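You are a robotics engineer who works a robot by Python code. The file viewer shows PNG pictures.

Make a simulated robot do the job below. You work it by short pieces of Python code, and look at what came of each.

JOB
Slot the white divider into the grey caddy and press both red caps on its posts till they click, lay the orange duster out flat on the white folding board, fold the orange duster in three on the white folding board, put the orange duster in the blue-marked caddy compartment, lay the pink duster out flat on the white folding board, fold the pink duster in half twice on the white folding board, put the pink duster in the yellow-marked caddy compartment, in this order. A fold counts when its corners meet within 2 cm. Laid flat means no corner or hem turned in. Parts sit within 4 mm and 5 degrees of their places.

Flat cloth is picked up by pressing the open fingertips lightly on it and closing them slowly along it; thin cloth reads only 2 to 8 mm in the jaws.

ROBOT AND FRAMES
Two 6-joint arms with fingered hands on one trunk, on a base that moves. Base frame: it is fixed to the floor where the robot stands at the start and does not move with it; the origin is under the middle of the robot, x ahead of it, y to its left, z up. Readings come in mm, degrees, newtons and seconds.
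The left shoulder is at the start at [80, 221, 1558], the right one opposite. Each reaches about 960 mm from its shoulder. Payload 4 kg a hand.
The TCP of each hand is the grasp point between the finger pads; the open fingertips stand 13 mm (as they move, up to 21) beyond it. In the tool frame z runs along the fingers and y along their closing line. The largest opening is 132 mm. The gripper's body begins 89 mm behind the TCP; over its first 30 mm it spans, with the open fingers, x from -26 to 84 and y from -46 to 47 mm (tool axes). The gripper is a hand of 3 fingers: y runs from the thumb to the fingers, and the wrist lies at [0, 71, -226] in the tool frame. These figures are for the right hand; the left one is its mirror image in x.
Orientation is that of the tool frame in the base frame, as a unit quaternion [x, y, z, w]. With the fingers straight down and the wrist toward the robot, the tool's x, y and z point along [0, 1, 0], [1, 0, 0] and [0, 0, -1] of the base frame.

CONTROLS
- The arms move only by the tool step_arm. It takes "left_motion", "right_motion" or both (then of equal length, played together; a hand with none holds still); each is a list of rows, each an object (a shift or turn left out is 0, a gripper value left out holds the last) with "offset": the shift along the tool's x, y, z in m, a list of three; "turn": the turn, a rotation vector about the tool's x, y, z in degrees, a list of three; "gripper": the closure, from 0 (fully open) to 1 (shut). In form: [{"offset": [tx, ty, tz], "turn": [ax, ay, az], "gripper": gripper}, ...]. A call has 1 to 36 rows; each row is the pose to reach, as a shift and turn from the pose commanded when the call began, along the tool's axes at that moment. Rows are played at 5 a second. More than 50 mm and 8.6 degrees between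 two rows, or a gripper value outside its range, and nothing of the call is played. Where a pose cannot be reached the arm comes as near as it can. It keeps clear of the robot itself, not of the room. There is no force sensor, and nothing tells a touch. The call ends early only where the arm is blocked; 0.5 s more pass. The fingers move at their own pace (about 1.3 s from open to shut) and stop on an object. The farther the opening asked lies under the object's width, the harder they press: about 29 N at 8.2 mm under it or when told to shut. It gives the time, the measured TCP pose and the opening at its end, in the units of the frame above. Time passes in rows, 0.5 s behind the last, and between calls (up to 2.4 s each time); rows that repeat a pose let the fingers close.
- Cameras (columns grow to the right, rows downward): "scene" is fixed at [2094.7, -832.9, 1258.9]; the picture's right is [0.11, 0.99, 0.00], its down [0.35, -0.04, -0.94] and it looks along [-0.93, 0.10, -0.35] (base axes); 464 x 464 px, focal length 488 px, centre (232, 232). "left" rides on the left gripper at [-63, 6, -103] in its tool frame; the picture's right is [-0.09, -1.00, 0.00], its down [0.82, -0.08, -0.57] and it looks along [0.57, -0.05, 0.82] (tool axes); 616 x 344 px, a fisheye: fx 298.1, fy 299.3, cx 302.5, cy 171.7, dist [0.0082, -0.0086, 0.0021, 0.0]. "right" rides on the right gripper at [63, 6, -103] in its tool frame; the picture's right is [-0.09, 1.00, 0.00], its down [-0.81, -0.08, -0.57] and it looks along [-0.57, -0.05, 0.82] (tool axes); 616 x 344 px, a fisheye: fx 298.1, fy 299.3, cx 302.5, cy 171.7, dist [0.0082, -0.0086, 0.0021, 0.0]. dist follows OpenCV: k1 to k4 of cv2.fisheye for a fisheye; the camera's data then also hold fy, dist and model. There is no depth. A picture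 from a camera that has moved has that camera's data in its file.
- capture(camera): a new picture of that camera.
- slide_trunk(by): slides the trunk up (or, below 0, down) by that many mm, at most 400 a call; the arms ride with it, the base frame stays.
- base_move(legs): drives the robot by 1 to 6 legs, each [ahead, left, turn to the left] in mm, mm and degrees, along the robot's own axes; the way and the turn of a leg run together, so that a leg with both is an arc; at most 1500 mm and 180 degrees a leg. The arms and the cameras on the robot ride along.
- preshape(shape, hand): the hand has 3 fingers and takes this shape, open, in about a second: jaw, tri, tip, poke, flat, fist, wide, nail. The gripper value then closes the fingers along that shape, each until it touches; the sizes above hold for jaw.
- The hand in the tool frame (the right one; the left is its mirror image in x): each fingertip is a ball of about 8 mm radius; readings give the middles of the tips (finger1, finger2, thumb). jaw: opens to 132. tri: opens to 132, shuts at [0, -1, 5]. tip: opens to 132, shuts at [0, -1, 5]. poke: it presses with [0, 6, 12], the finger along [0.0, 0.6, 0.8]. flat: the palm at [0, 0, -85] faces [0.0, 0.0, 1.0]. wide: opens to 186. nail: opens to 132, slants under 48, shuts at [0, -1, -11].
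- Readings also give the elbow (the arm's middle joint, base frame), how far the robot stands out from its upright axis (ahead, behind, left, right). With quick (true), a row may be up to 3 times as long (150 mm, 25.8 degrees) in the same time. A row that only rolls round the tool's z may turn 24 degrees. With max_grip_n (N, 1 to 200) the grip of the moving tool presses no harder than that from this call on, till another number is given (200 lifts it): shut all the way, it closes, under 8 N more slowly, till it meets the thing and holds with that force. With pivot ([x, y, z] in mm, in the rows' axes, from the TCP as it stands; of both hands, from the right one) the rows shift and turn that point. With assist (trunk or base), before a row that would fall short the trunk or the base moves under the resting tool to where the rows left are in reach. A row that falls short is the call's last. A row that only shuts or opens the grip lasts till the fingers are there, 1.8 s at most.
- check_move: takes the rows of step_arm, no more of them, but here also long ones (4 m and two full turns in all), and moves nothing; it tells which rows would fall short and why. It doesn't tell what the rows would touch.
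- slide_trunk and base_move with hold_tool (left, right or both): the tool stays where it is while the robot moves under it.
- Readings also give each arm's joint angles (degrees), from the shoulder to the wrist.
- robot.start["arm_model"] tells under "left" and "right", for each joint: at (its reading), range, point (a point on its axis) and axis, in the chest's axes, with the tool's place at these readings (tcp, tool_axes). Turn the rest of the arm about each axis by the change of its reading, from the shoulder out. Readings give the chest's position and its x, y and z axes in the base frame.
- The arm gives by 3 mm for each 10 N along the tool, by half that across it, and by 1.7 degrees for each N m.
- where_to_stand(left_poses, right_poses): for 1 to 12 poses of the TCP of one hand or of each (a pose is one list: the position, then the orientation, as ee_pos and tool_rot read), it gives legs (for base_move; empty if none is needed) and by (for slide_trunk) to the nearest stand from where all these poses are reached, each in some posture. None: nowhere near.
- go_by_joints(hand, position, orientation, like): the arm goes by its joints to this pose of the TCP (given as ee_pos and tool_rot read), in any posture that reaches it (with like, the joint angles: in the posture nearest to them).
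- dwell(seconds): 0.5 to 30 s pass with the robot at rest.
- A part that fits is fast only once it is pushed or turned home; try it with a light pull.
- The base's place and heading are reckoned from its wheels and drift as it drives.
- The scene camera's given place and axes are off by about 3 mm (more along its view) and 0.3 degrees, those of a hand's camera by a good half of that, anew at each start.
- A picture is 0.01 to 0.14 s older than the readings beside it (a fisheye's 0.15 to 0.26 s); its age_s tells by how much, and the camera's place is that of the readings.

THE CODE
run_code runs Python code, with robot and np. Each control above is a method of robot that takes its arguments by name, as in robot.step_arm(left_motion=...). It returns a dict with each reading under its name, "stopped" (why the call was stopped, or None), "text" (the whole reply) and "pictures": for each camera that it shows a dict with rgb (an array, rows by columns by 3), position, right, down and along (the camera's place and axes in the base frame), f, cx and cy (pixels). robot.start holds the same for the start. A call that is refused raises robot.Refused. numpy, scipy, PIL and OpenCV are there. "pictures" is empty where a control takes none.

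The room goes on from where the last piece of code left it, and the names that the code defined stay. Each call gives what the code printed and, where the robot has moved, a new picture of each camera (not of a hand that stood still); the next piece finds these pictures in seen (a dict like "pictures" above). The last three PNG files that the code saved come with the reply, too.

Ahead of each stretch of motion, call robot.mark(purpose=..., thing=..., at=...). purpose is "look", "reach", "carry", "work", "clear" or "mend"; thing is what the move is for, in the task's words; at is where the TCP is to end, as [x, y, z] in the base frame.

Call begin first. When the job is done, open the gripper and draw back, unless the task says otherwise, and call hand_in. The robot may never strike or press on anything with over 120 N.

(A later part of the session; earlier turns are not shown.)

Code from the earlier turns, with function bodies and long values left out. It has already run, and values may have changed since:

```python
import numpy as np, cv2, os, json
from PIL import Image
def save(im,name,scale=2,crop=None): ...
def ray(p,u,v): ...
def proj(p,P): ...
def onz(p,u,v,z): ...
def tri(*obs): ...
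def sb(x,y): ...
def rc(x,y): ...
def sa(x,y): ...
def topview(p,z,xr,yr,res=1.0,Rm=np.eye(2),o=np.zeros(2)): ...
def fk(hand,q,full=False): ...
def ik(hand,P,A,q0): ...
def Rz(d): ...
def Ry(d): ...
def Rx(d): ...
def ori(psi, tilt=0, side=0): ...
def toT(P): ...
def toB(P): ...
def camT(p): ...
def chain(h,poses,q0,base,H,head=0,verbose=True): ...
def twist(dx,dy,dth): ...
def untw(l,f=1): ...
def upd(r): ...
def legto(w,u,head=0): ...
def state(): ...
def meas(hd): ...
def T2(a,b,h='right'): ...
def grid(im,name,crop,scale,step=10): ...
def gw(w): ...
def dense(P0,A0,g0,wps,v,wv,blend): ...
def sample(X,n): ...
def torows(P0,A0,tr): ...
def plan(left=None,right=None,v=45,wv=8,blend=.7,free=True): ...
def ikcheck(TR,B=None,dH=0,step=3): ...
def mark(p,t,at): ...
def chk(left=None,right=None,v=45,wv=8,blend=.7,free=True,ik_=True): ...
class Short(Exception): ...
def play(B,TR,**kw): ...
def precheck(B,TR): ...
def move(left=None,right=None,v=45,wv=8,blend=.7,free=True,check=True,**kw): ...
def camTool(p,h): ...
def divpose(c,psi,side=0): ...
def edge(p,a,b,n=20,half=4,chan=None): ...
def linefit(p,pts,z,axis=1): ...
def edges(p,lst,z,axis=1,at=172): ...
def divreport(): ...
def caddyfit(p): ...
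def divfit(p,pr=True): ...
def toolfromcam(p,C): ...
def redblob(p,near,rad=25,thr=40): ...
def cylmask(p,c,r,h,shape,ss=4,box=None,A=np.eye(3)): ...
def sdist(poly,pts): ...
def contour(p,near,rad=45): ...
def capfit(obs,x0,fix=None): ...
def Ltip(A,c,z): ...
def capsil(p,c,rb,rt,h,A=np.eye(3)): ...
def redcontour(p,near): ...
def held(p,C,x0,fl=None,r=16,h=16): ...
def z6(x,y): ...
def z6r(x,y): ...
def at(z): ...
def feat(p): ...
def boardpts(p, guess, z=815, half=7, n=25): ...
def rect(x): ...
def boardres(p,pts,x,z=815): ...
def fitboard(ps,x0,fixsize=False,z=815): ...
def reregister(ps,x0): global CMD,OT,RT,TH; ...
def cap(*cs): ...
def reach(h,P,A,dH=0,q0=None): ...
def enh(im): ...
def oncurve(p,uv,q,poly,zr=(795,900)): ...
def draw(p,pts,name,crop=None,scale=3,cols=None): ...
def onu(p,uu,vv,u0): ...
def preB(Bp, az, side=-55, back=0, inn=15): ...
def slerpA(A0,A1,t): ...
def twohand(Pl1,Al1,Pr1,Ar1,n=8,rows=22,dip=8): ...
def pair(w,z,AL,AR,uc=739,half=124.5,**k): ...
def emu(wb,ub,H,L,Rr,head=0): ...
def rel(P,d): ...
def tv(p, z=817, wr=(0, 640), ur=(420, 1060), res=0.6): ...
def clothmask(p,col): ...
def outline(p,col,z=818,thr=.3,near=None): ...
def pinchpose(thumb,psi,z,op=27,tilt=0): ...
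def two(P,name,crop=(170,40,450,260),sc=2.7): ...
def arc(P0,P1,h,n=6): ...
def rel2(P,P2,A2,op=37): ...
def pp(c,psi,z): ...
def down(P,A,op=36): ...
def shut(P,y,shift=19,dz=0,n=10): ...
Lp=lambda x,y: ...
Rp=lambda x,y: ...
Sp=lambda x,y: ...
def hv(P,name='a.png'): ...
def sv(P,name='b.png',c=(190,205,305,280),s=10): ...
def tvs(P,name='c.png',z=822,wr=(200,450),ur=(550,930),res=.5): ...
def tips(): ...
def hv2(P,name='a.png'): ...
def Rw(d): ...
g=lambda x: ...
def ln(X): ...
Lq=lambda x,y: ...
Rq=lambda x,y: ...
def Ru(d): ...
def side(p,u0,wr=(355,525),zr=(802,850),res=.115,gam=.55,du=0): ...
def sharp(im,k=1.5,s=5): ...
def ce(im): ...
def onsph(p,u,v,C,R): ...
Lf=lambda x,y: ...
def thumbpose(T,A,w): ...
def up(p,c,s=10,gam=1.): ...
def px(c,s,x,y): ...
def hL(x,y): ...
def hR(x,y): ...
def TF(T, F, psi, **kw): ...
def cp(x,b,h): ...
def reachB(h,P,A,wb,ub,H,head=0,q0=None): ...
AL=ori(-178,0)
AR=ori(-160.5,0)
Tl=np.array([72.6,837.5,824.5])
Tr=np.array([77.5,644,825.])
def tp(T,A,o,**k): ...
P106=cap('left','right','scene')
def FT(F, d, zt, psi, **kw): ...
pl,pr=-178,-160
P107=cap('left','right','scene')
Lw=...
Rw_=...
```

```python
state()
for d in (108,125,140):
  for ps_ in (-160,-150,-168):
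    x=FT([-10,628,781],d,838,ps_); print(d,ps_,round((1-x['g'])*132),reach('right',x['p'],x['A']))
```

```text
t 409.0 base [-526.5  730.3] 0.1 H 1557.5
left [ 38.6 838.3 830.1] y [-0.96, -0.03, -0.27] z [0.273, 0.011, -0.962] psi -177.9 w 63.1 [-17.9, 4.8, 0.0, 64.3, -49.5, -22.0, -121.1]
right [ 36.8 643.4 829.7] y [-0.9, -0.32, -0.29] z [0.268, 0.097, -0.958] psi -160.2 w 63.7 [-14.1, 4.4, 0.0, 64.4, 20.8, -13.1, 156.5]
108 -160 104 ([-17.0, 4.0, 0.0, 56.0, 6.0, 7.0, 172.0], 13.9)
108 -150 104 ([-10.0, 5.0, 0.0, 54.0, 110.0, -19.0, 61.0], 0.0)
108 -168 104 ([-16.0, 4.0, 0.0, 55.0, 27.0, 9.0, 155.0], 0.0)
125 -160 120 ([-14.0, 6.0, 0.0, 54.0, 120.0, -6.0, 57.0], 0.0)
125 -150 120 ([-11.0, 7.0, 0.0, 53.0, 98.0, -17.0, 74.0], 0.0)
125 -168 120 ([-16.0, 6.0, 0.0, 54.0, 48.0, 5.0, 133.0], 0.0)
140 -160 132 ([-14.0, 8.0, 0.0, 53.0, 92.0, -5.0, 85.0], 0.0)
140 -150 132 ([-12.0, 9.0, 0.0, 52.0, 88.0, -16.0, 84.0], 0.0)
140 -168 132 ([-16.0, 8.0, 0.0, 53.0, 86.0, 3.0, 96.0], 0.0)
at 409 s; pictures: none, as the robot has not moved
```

```python
for dH in (-100,-130):
    print(dH,reach('right',*meas('right'),dH=dH),reach('left',*meas('left'),dH=dH))
    for d in (108,120):
        x=FT([-10,628,781],d,838,-160); y=FT([-10,837,781],d,837,-178); print('  ',d,reach('right',x['p'],x['A'],dH=dH),reach('left',y['p'],y['A'],dH=dH))
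    print('  lift',reach('right',[60,638,835],ori(-160),dH=dH),reach('right',[150,638,1000],ori(-157),dH=dH),reach('left',[150,838,1000],ori(-178),dH=dH))
```

```text
-100 ([-14.0, -0.0, 0.0, 87.0, 10.0, -31.0, 169.0], 0.0) ([-18.0, 0.0, 0.0, 87.0, -29.0, -36.0, -145.0], 0.0)
   108 ([-14.0, -4.0, 0.0, 83.0, 27.0, -13.0, 152.0], 0.0) ([-20.0, -3.0, 0.0, 83.0, -56.0, -24.0, -117.0], 0.0)
   120 ([-14.0, -2.0, 0.0, 82.0, 20.0, -16.0, 158.0], 0.0) ([-19.0, -1.0, 0.0, 82.0, -49.0, -25.0, -125.0], 0.0)
  lift ([-13.0, 12.0, 0.0, 78.0, 6.0, -50.0, 171.0], 0.0) ([-11.0, 28.0, 0.0, 81.0, 8.0, -71.0, 168.0], 0.0) ([-12.0, 28.0, 0.0, 82.0, -10.0, -71.0, -166.0], 0.0)
-130 ([-14.0, -1.0, 0.0, 93.0, 8.0, -36.0, 170.0], 0.0) ([-18.0, -0.0, 0.0, 93.0, -26.0, -41.0, -149.0], 0.0)
   108 ([-14.0, -5.0, 0.0, 89.0, 19.0, -18.0, 159.0], 0.0) ([-20.0, -4.0, 0.0, 89.0, -48.0, -27.0, -127.0], 0.0)
   120 ([-14.0, -3.0, 0.0, 89.0, 16.0, -21.0, 163.0], 0.0) ([-19.0, -3.0, 0.0, 88.0, -42.0, -29.0, -133.0], 0.0)
  lift ([-13.0, 12.0, 0.0, 83.0, 5.0, -55.0, 172.0], 0.0) ([-11.0, 30.0, 0.0, 84.0, 8.0, -75.0, 168.0], 0.0) ([-12.0, 29.0, 0.0, 85.0, -9.0, -76.0, -167.0], 0.0)
at 409 s; pictures: none, as the robot has not moved
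```

```python
upd(robot.slide_trunk(by=-105,hold_tool='both')); CMD={}
state()
Lw=[FT([-12,836,810],92,830,pl,n=2),FT([-13,836,805],93,824.5,pl,n=1.5),FT([-23,836,805],93,824.5,pl,n=3),FT([-24,836,808],94,838,pl,n=1.5),FT([-18,837,781],112,837,pl,n=3)]
Rw_=[FT([-12,626,810],92,830,pr,n=2),FT([-13,626,805],93,825,pr,n=1.5),FT([-23,626,805],93,825,pr,n=3),FT([-24,626,808],94,839,pr,n=1.5),FT([-20,628,781],112,838,pr,n=3)]
move(left=Lw,right=Rw_,blend=.3)
tips()
P108=cap('left','right','scene'); hv2(P108)
Image.fromarray(np.vstack([side(P108['scene'],884,wr=(-50,160),zr=(770,860),res=.18,gam=.8)])).save('b.png')
tvs(P108,'c.png',z=799,wr=(-40,100),ur=(540,940),res=.44)
```

```text
t 411.3 base [-526.5  730.3] 0.1 H 1451.5
left [ 38.3 838.4 831.7] y [-0.96, -0.03, -0.27] z [0.273, 0.011, -0.962] psi -177.9 w 63.1 [-17.9, -0.5, 0.0, 89.0, -27.9, -37.5, -145.7]
right [ 36.3 642.7 830.7] y [-0.9, -0.33, -0.29] z [0.267, 0.1, -0.958] psi -159.8 w 63.6 [-14.0, -1.1, 0.0, 89.4, 9.7, -32.2, 168.2]
  left at [ 36.3 839.5 811.5] err [ 0.8  0.6 -1.5] rot [-0.1  0.1 -0.2] w 108.7 H 1451.6 t 414.2
  right at [ 30.  645.7 812.7] err [-0.4 -0.6 -0.8] rot [ 0.  -0.2 -0.3] w 107.6 H 1451.6 t 414.2
left [[-16.1, 850.3, 779.6], [-15.3, 825.7, 779.3], [94.5, 841.9, 836.3]]
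right [[-15.6, 616.9, 779.6], [-22.4, 638.6, 780.4], [83.9, 664.7, 837.0]]
at 414 s; pictures: scene, right, left, a.png, b.png, c.png
```

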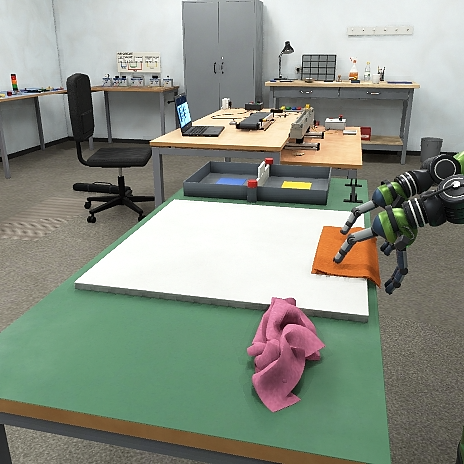

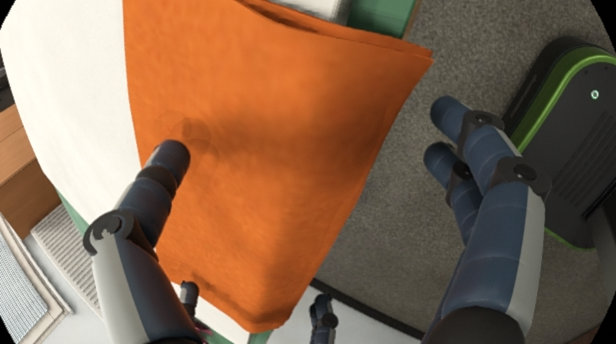

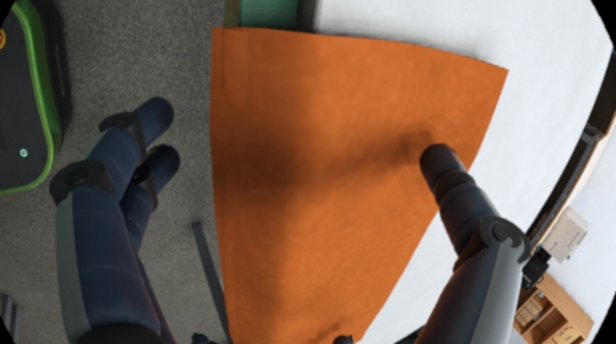

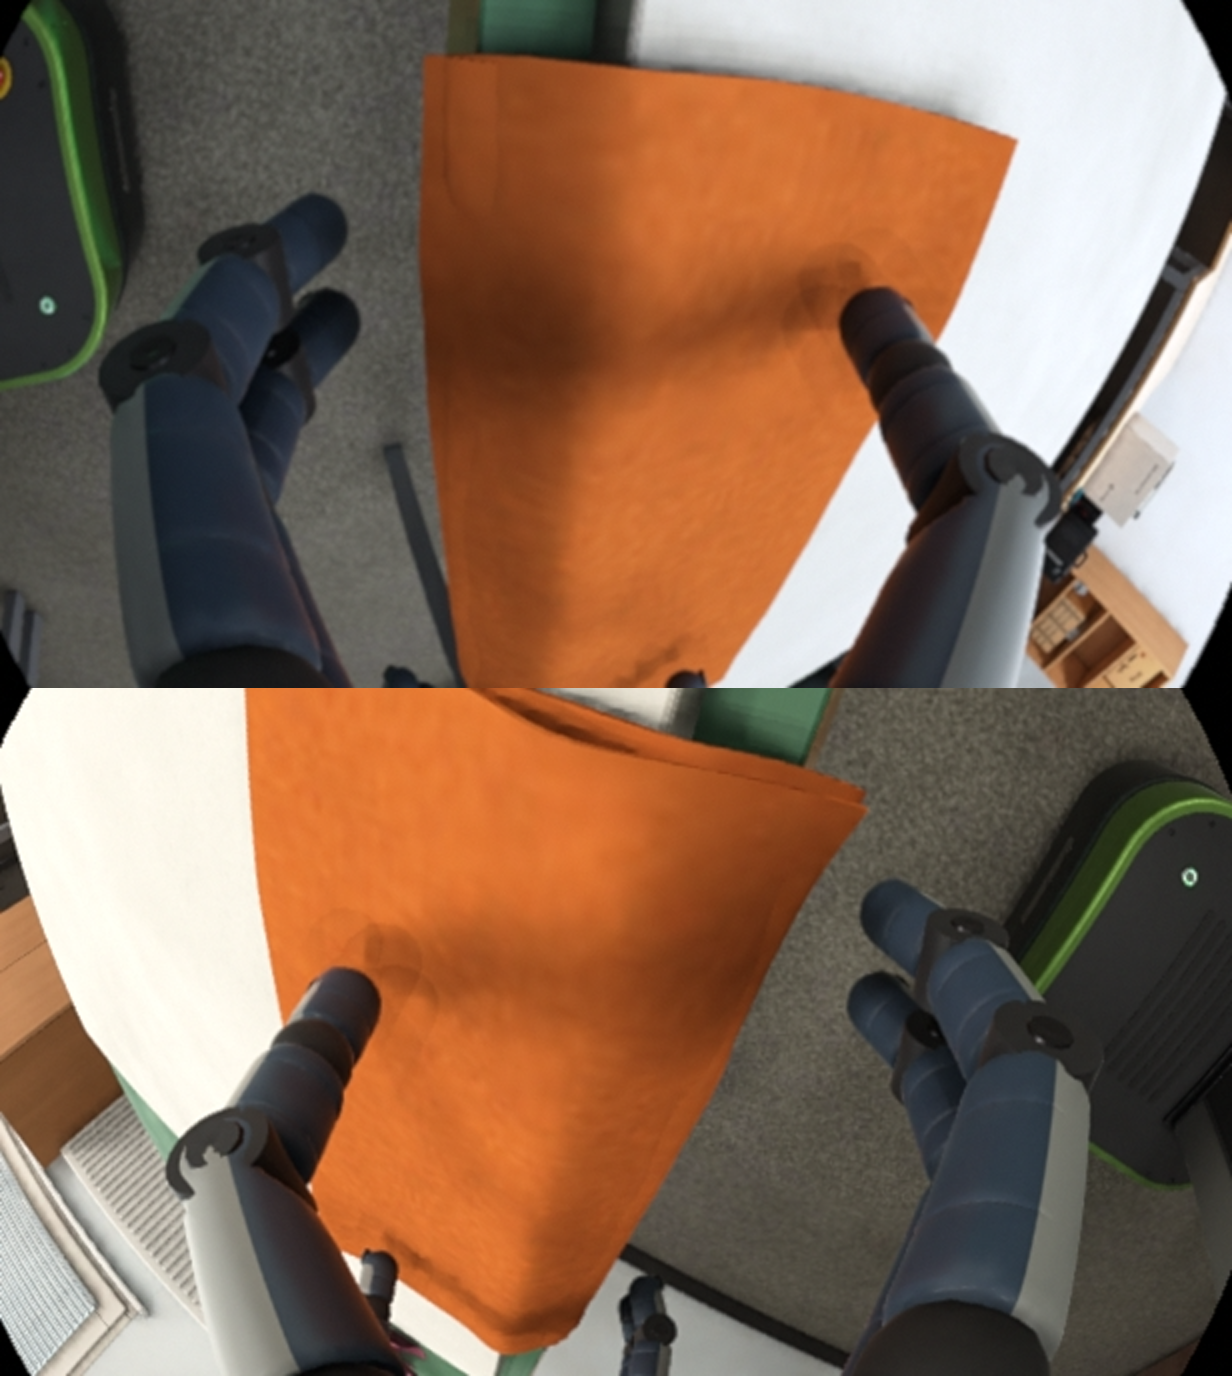

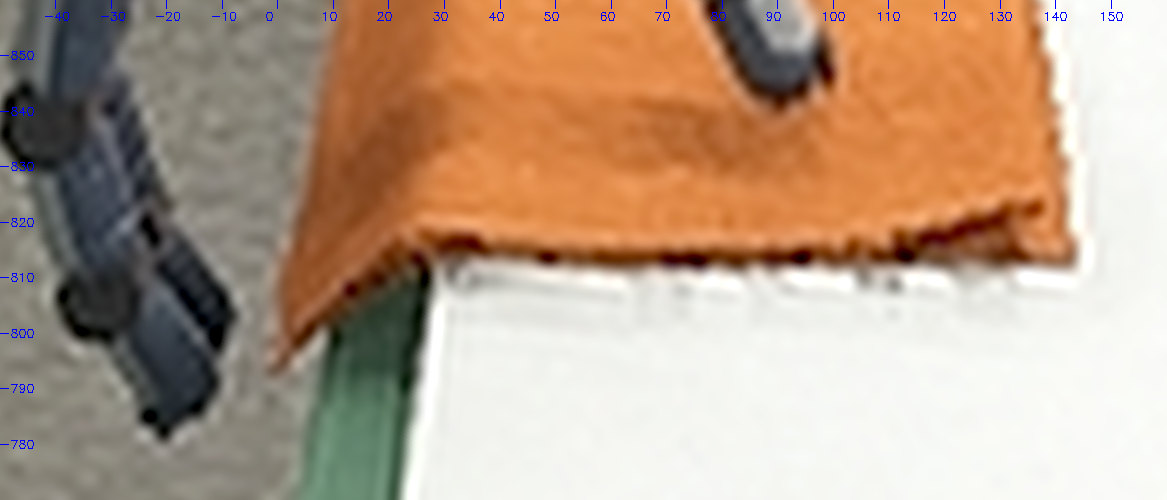

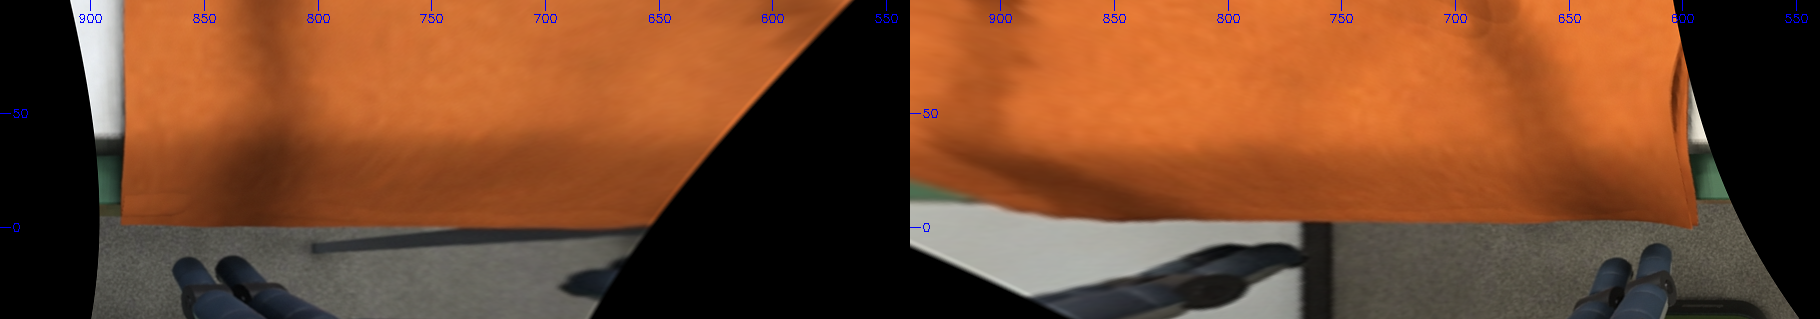

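```python
Lw=[FT([-.3,837,781],112,837,pl,n=3),dict(n=.7),FT([-.3,837,800],104,838,pl,n=3),FT([3,837,815],88,838,pl,n=3)]
Rw_=[FT([-.3,628,781],112,838,pr,n=3),dict(n=.7),FT([-.3,628,800],104,839,pr,n=3),FT([3,629,815],88,839,pr,n=3)]
move(left=Lw,right=Rw_,blend=.25,free=False)
tips()
P109=cap('left','right','scene'); hv2(P109)
Image.fromarray(np.vstack([side(P109['scene'],884,wr=(-50,160),zr=(780,870),res=.18,gam=.8)])).save('b.png')
```

```text
left at [ 46.  839.  829.4] err [ 0.5  0.5 -1.5] rot [-0.1 -0.1 -0.2] w 71.5 H 1451.6 t 417.0
  right at [ 44.1 642.3 830.3] err [ 1.2 -1.2 -1.1] rot [ 0.  -0.  -0.2] w 70.1 H 1451.6 t 417.0
left [[3.4, 849.7, 813.9], [5.7, 826.2, 813.9], [89.7, 840.4, 835.6]]
right [[8.7, 617.0, 813.6], [1.5, 640.2, 813.4], [84.9, 656.8, 838.8]]
at 417 s; pictures: scene, right, left, a.png, b.png
```

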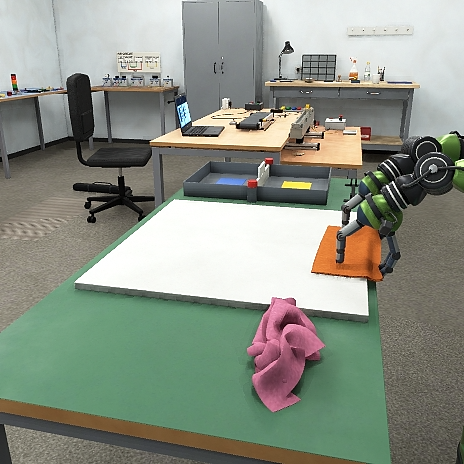

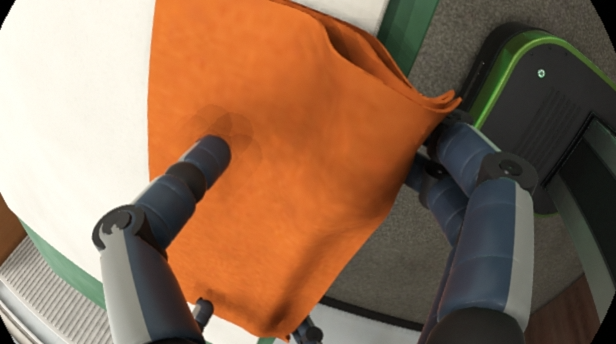

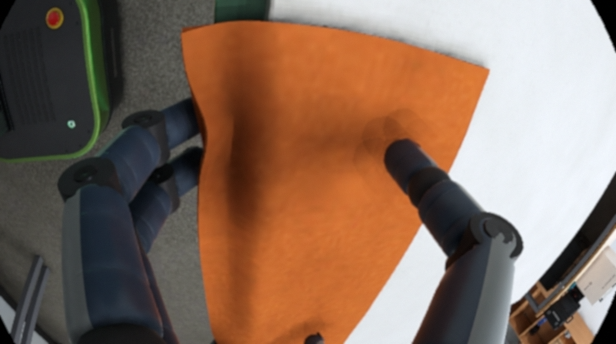

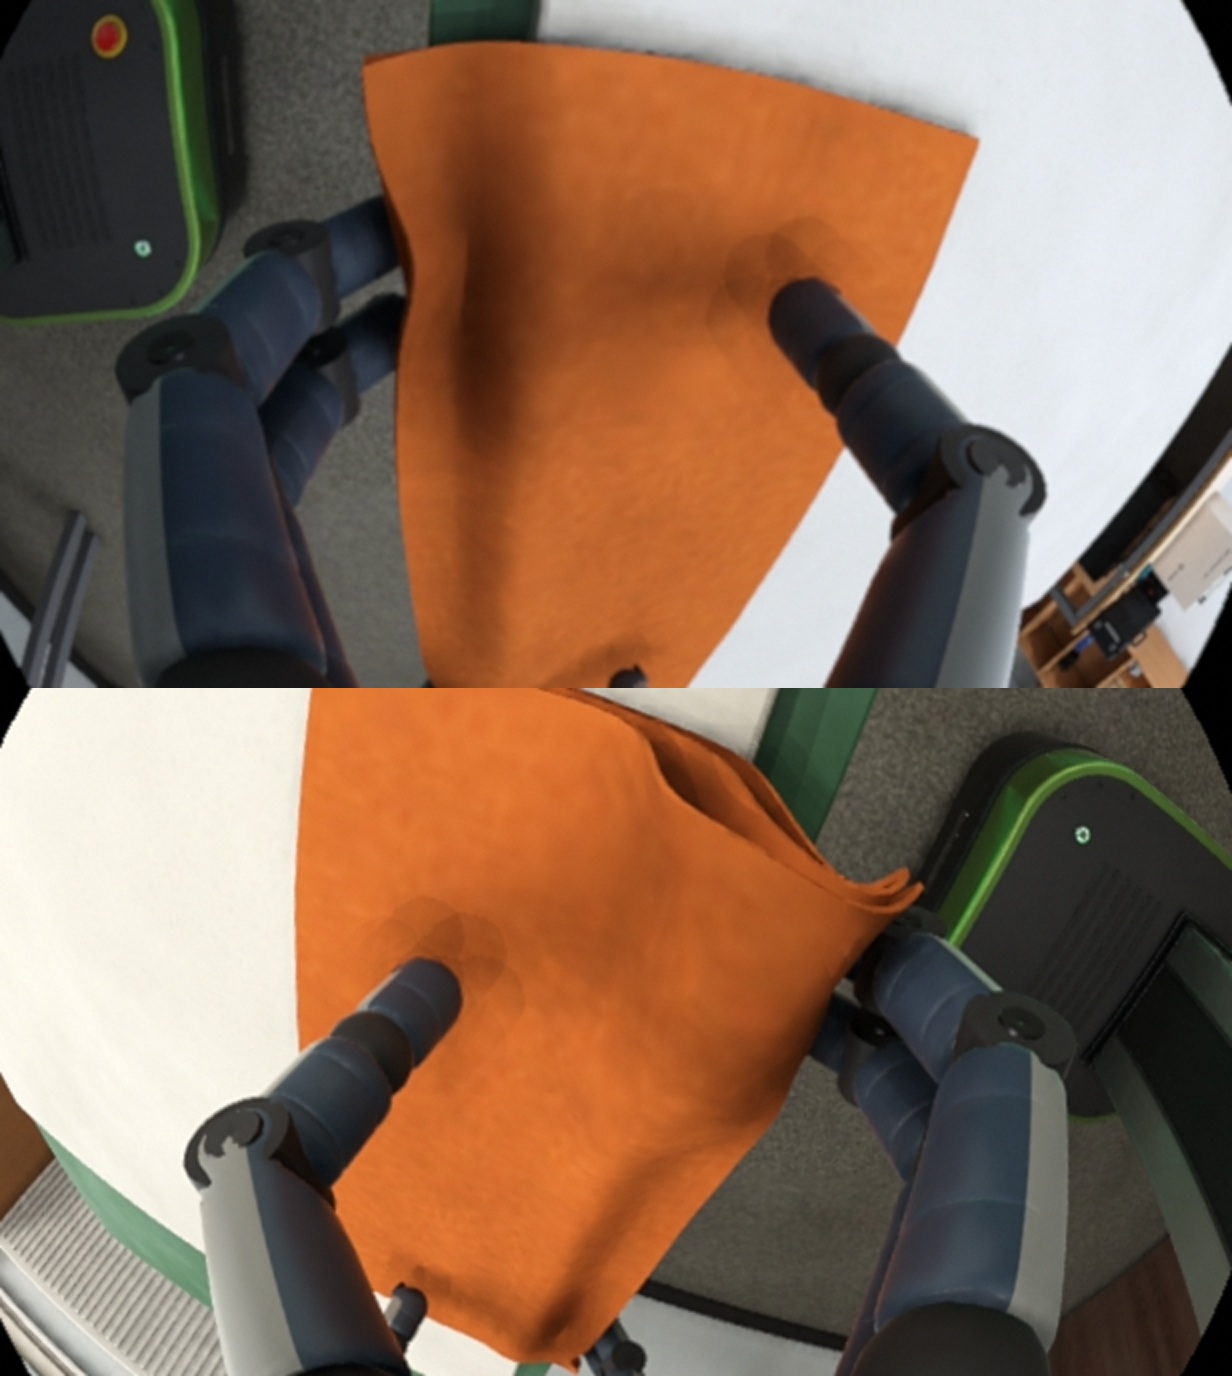

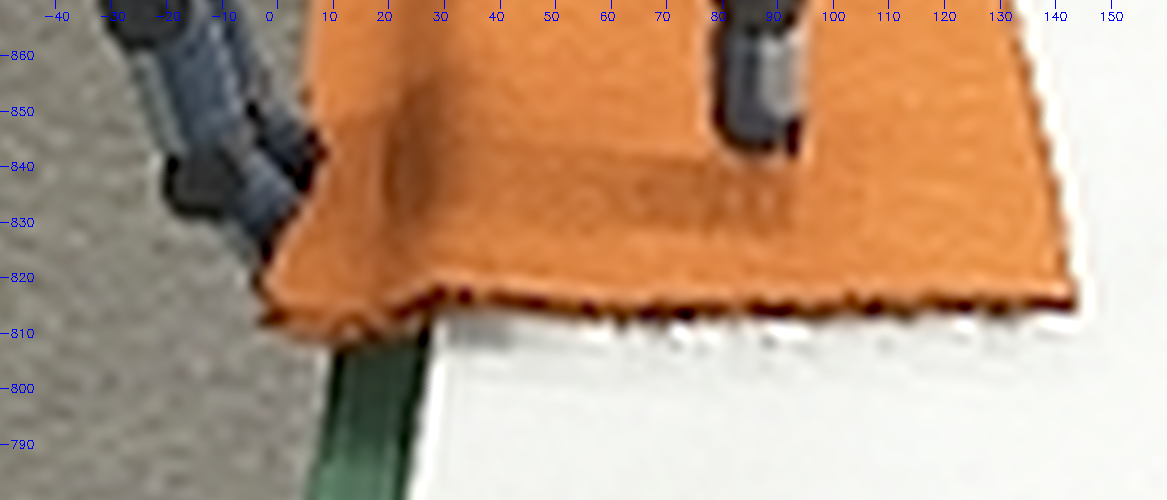

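```python
Lw=[FT([5,837,818],58,835,pl,n=3),FT([9,837,824],32,829.5,pl,n=3),FT([15,837,828],22.5,828.5,pl,n=3),dict(p=[28,837.5,834.5],A=ori(pl),g=1,n=1.5),dict(n=3)]
Rw_=[FT([3,630,819],58,838,pr,n=3),FT([5,632,826],32,833,pr,n=3),FT([9,634,830],22.5,831,pr,n=3),dict(p=[22,638,836],A=ori(pr),g=1,n=1.5),dict(n=3)]
move(left=Lw,right=Rw_,blend=.25,free=False)
tips()
P110=cap('left','right','scene'); hv2(P110)
Image.fromarray(np.vstack([side(P110['scene'],884,wr=(-50,160),zr=(780,870),res=.18,gam=.8)])).save('b.png')
tvs(P110,'c.png',z=819,wr=(-30,190),ur=(540,940),res=.44)
```

```text
left at [ 29.3 838.4 832.6] err [ 1.3  0.9 -1.9] rot [-0.1 -0.1 -0.3] w 13.4 H 1451.6 t 420.4
  right at [ 24.2 637.4 835. ] err [ 2.2 -0.6 -1. ] rot [ 0.2 -0.2  0.3] w 8.7 H 1451.6 t 420.4
left [[18.7, 850.5, 829.4], [18.6, 826.1, 829.5], [36.7, 839.0, 832.4]]
right [[22.2, 623.3, 832.1], [14.1, 645.6, 831.5], [29.9, 639.2, 835.6]]
at 420 s; pictures: scene, right, left, a.png, b.png, c.png
```

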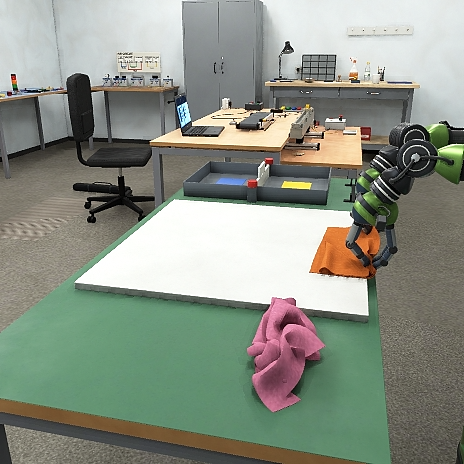

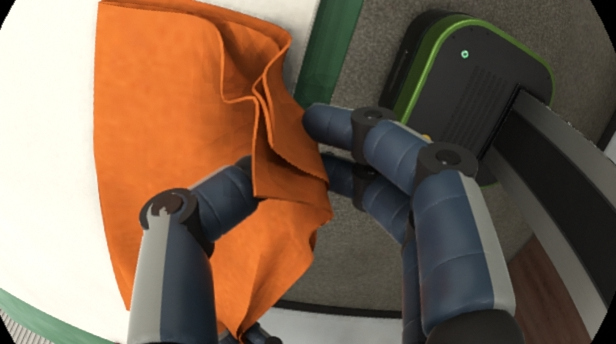

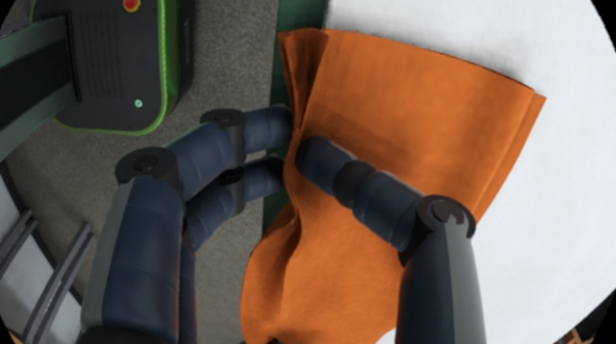

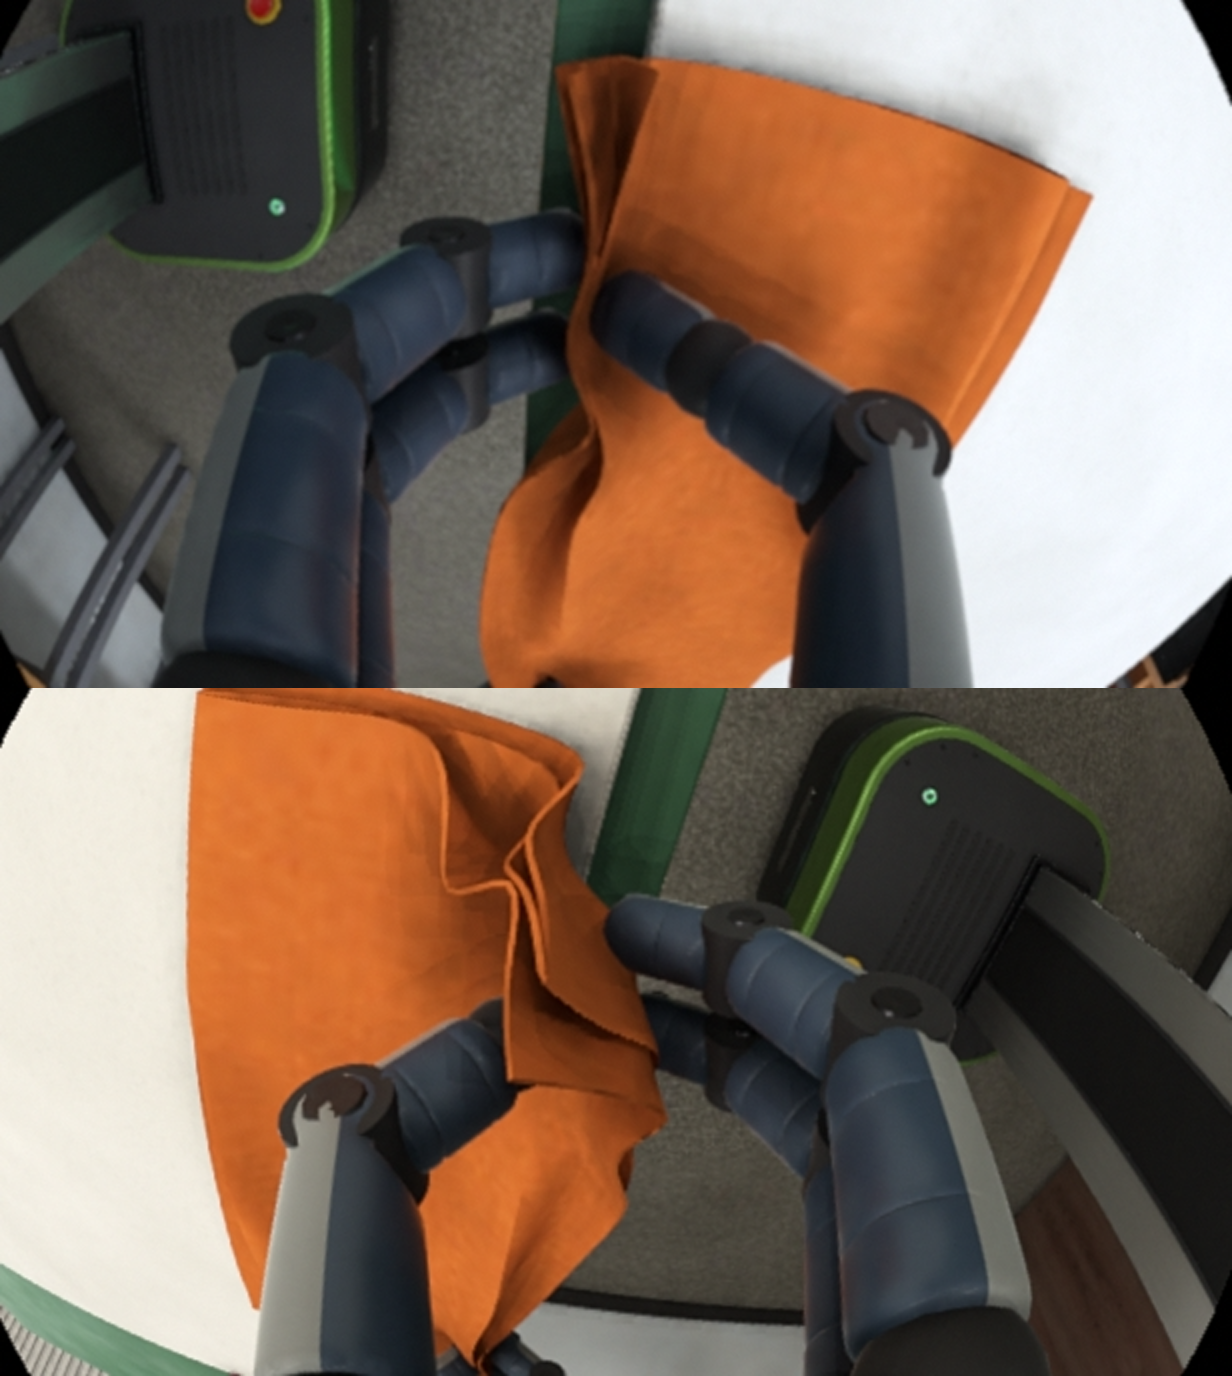

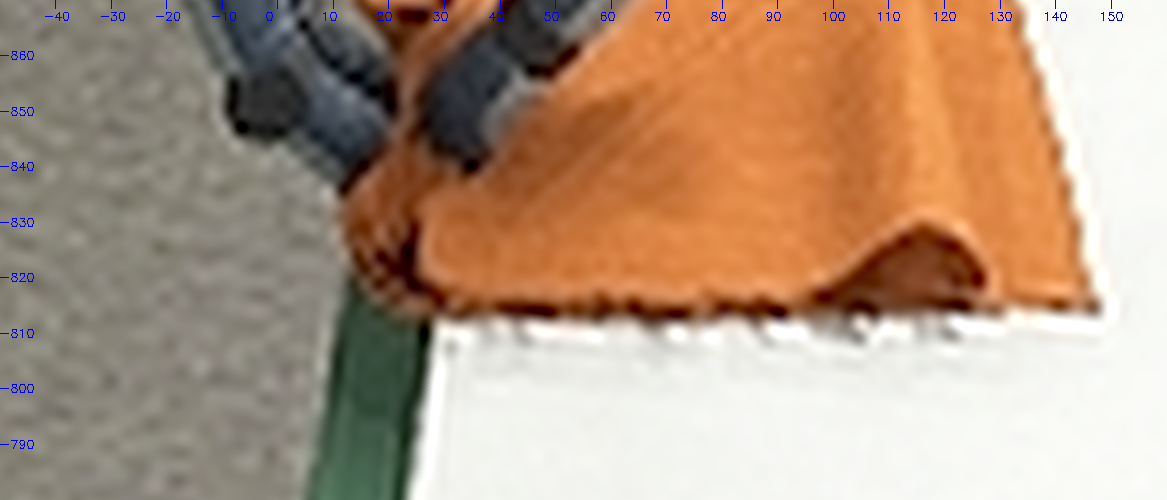

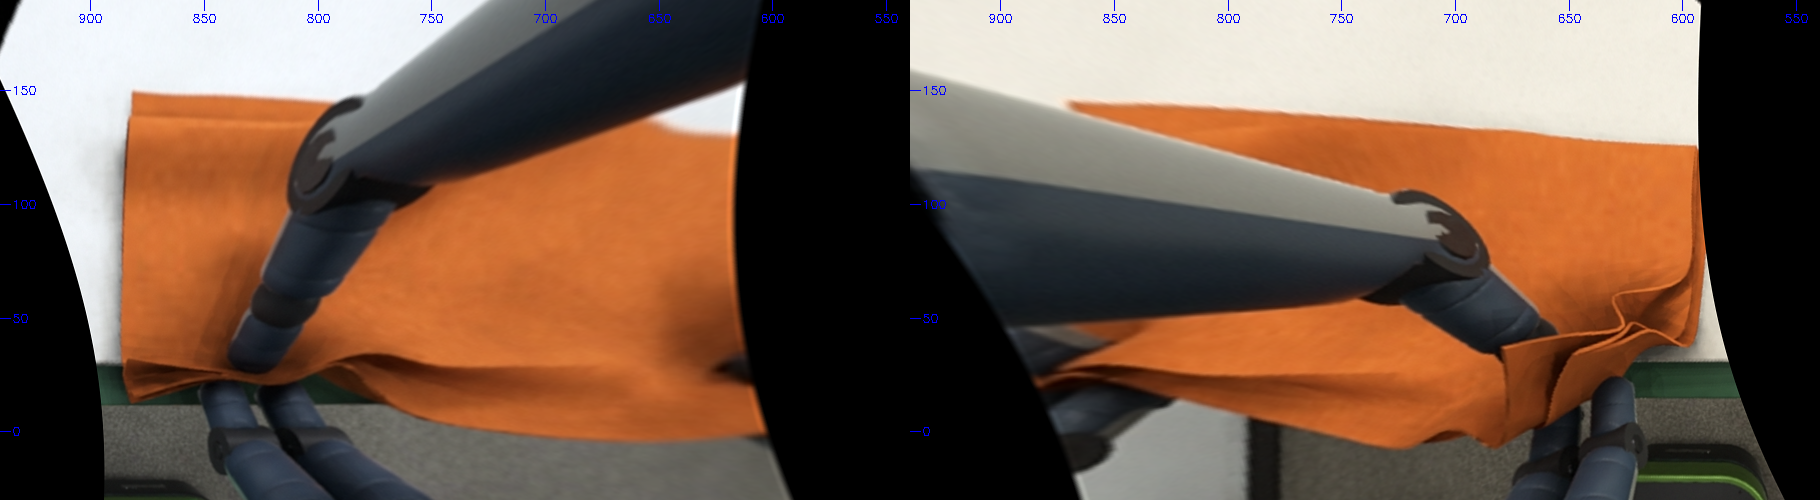

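```python
Pl,Al=CMD['left']; Pr,Ar=CMD['right']
mark('carry','orange duster to the blue compartment',[440,284,822])
move(left=[dict(p=Pl+[14,0,28],n=2.5),dict(p=[110,838,950],v=32),dict(p=[125,838,1025],v=32)],right=[dict(p=Pr+[14,0,26],n=2.5),dict(p=[105,637,940],A=ori(-158),v=32),dict(p=[125,637,1012],A=ori(-157),v=32)],free=False)
tips()
P111=cap('left','right','scene'); hv2(P111)
sv(P111,'b.png',c=(270,130,390,290),s=7)
```

```text
left at [ 126.7  838.4 1024.2] err [ 1.7  0.4 -0.8] rot [-0.1 -0.1 -0.3] w 13.2 H 1451.3 t 423.1
  right at [ 125.2  636.2 1011.1] err [ 0.2 -0.8 -0.9] rot [-0.1 -0.  -0.5] w 8.7 H 1451.3 t 423.1
left [[116.0, 850.4, 1021.0], [115.9, 826.0, 1021.1], [134.1, 839.0, 1024.0]]
right [[123.7, 622.1, 1008.3], [114.7, 644.0, 1007.6], [130.8, 638.3, 1011.7]]
at 423 s; pictures: scene, right, left, a.png, b.png
```

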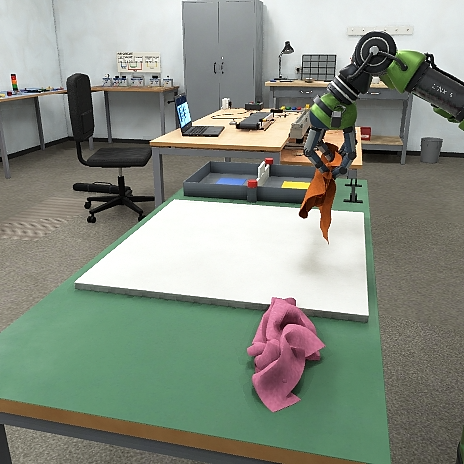

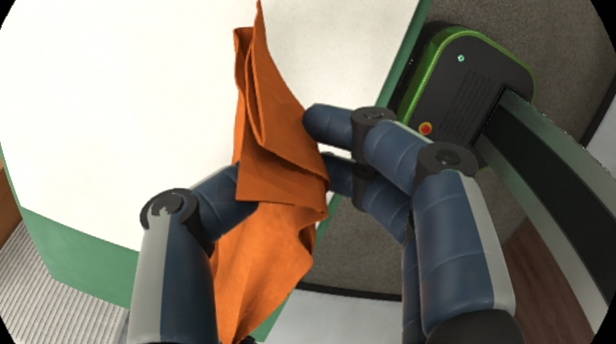

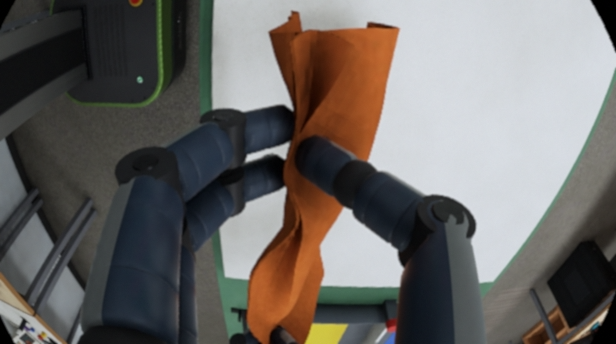

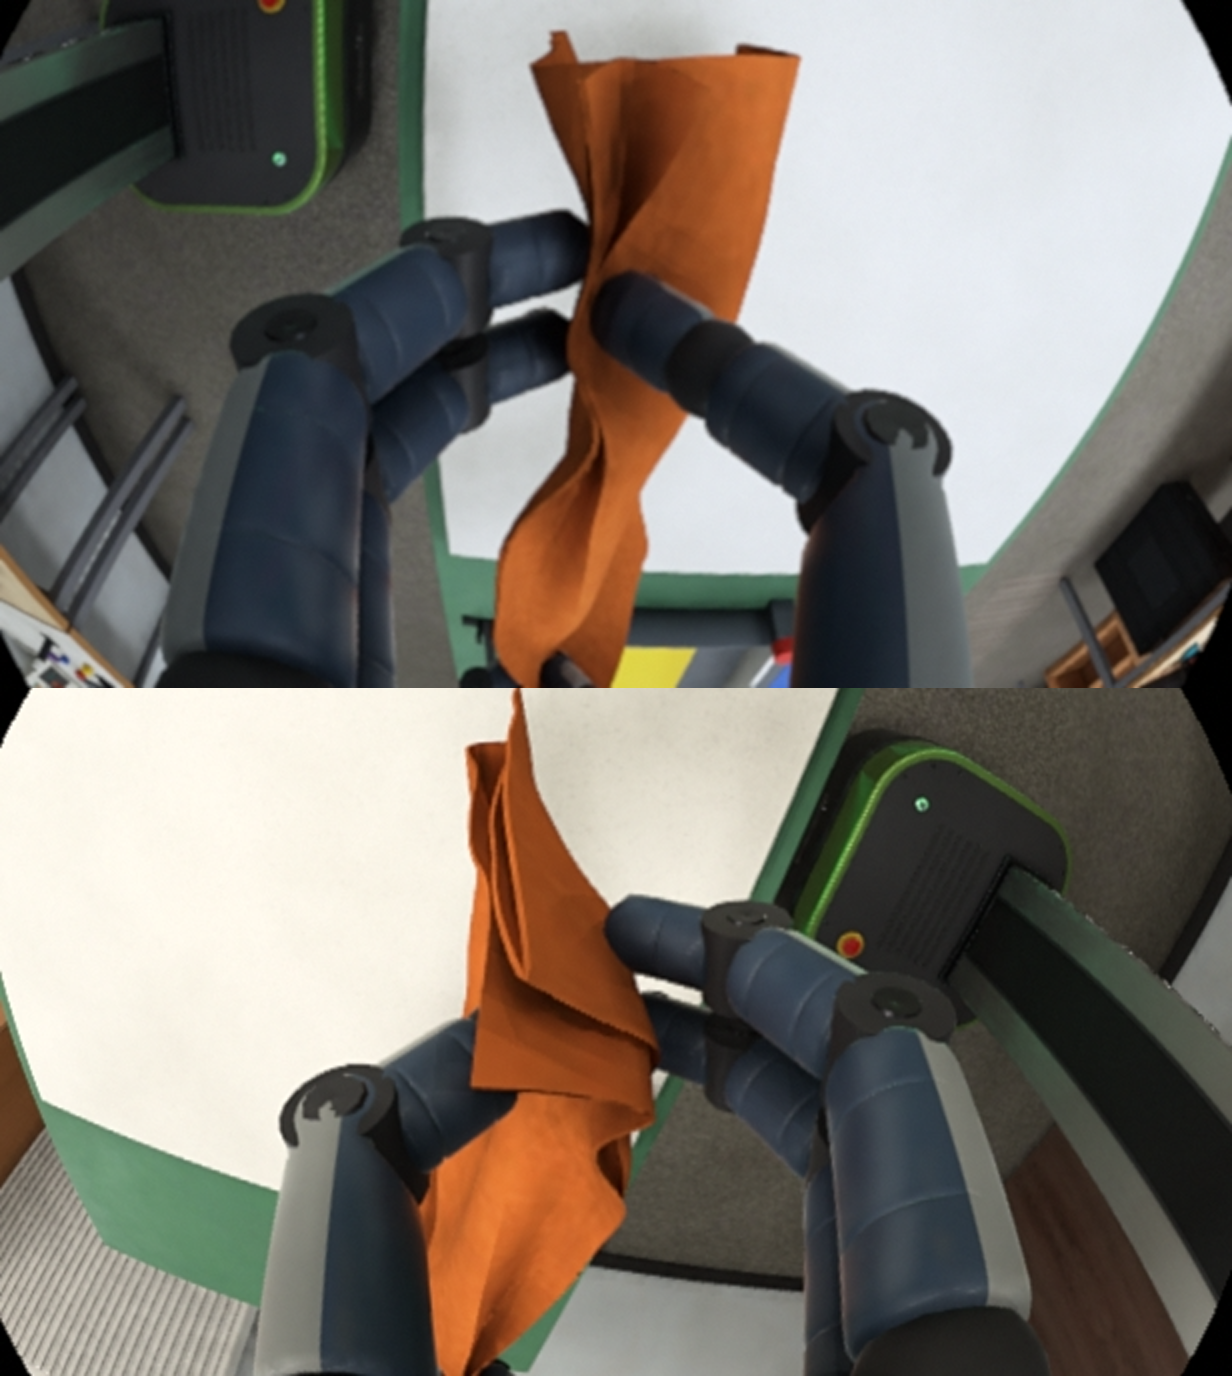

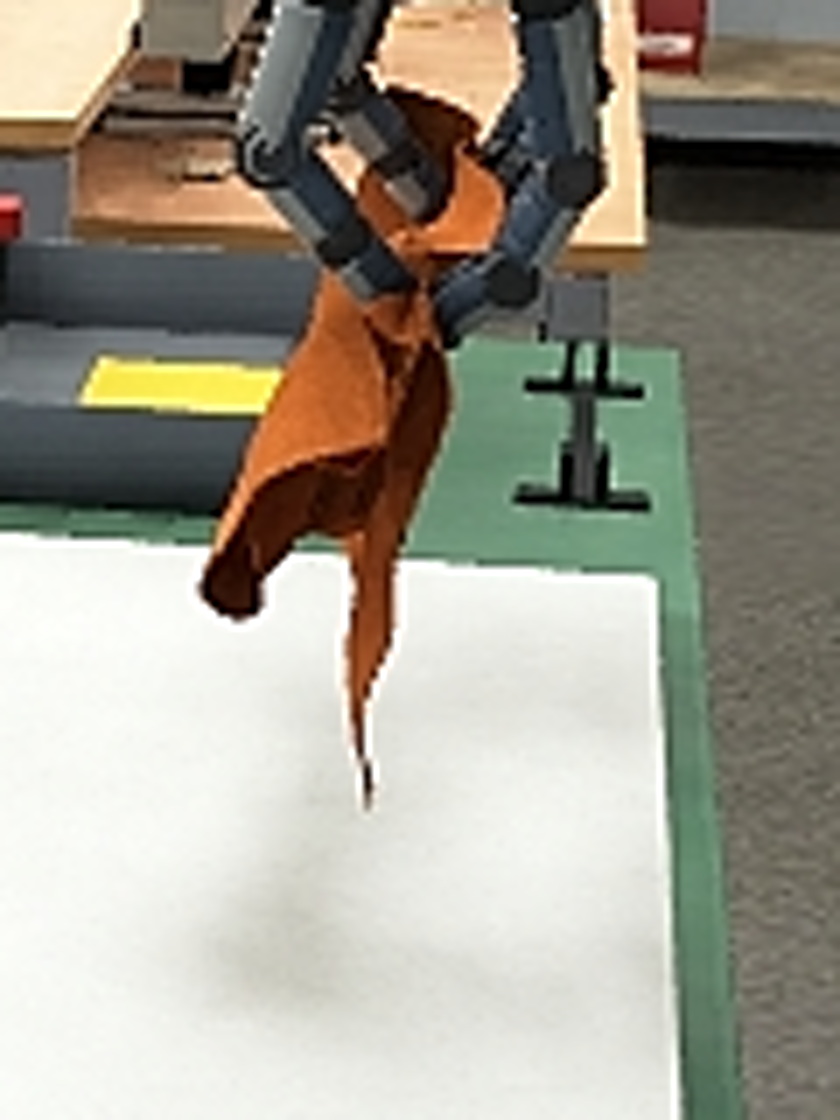

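```python
wb,ub,hd=-128,455,-10
Lw=[dict(p=np.array(p),A=Rw(t)@ori(-179)) for p,t in[([545,440,1020],0),([625,284,1020],-12),([630,284,970],-12),([560,284,950],-8),([490,284,890],-3),([440,284,822],0)]]
Rw_=[dict(p=np.array(p),A=Rw(t)@ori(-162)) for p,t in[([510,240,1010],0),([625,83,1010],-12),([630,83,958],-12),([560,83,940],-8),([490,83,880],-3),([440,83,822],0)]]
for a,b in zip(Lw,Rw_): print(reachB('left',a['p'],a['A'],wb,ub,1451,hd),reachB('right',b['p'],b['A'],wb,ub,1451,hd))
print(legto(wb,ub,hd))
```

```text
([-14.0, 28.0, 0.0, 87.0, -16.0, -78.0, -157.0], 0.0) ([-10.0, 27.0, 0.0, 86.0, 12.0, -75.0, 162.0], 0.0)
([-26.0, 47.0, 0.0, 50.0, -34.0, -56.0, -134.0], 0.0) ([5.0, 43.0, 0.0, 56.0, 28.0, -55.0, 138.0], 0.0)
([-25.0, 49.0, 0.0, 37.0, -39.0, -48.0, -127.0], 0.0) ([5.0, 45.0, 0.0, 44.0, 33.0, -46.0, 132.0], 0.0)
([-28.0, 38.0, 0.0, 56.0, -34.0, -58.0, -132.0], 0.0) ([6.0, 33.0, 0.0, 63.0, 28.0, -56.0, 138.0], 0.0)
([-32.0, 30.0, 0.0, 60.0, -32.0, -60.0, -129.0], 0.0) ([8.0, 24.0, 0.0, 69.0, 27.0, -58.0, 137.0], 0.0)
([-34.0, 27.0, 0.0, 55.0, -33.0, -56.0, -122.0], 0.0) ([9.0, 18.0, 0.0, 68.0, 28.0, -56.0, 133.0], 0.0)
[421.23732683183835, -240.3893973331433, -10.149629320153792]
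at 423 s; pictures: none, as the robot has not moved
```

```python
r=upd(robot.base_move(legs=[legto(wb,ub,hd)])); CMD={}; print(r.get('stopped')); state()
P112=cap('left','right','scene'); hv2(P112)
Image.fromarray(np.hstack([tv(P112[h],z=815,wr=(0,680),ur=(0,1080),res=1.2) for h in('left','right')])).save('c.png')
```

```text
None
t 429.1 base [-131.6  452.1] -10.5 H 1451.0
left [ 527.7  439.2 1023.7] y [-0.99, 0.15, -0.0] z [0.004, -0.003, -1.0] psi 171.3 w 13.2 [-12.7, 24.8, 0.0, 92.5, -9.5, -78.2, -166.8]
right [ 489.8  241.1 1012.1] y [-0.98, -0.21, -0.0] z [0.002, 0.001, -1.0] psi -168.0 w 8.7 [-11.5, 24.5, 0.0, 90.9, 7.3, -75.9, 169.6]
at 430 s; pictures: scene, right, left, a.png, c.png
```

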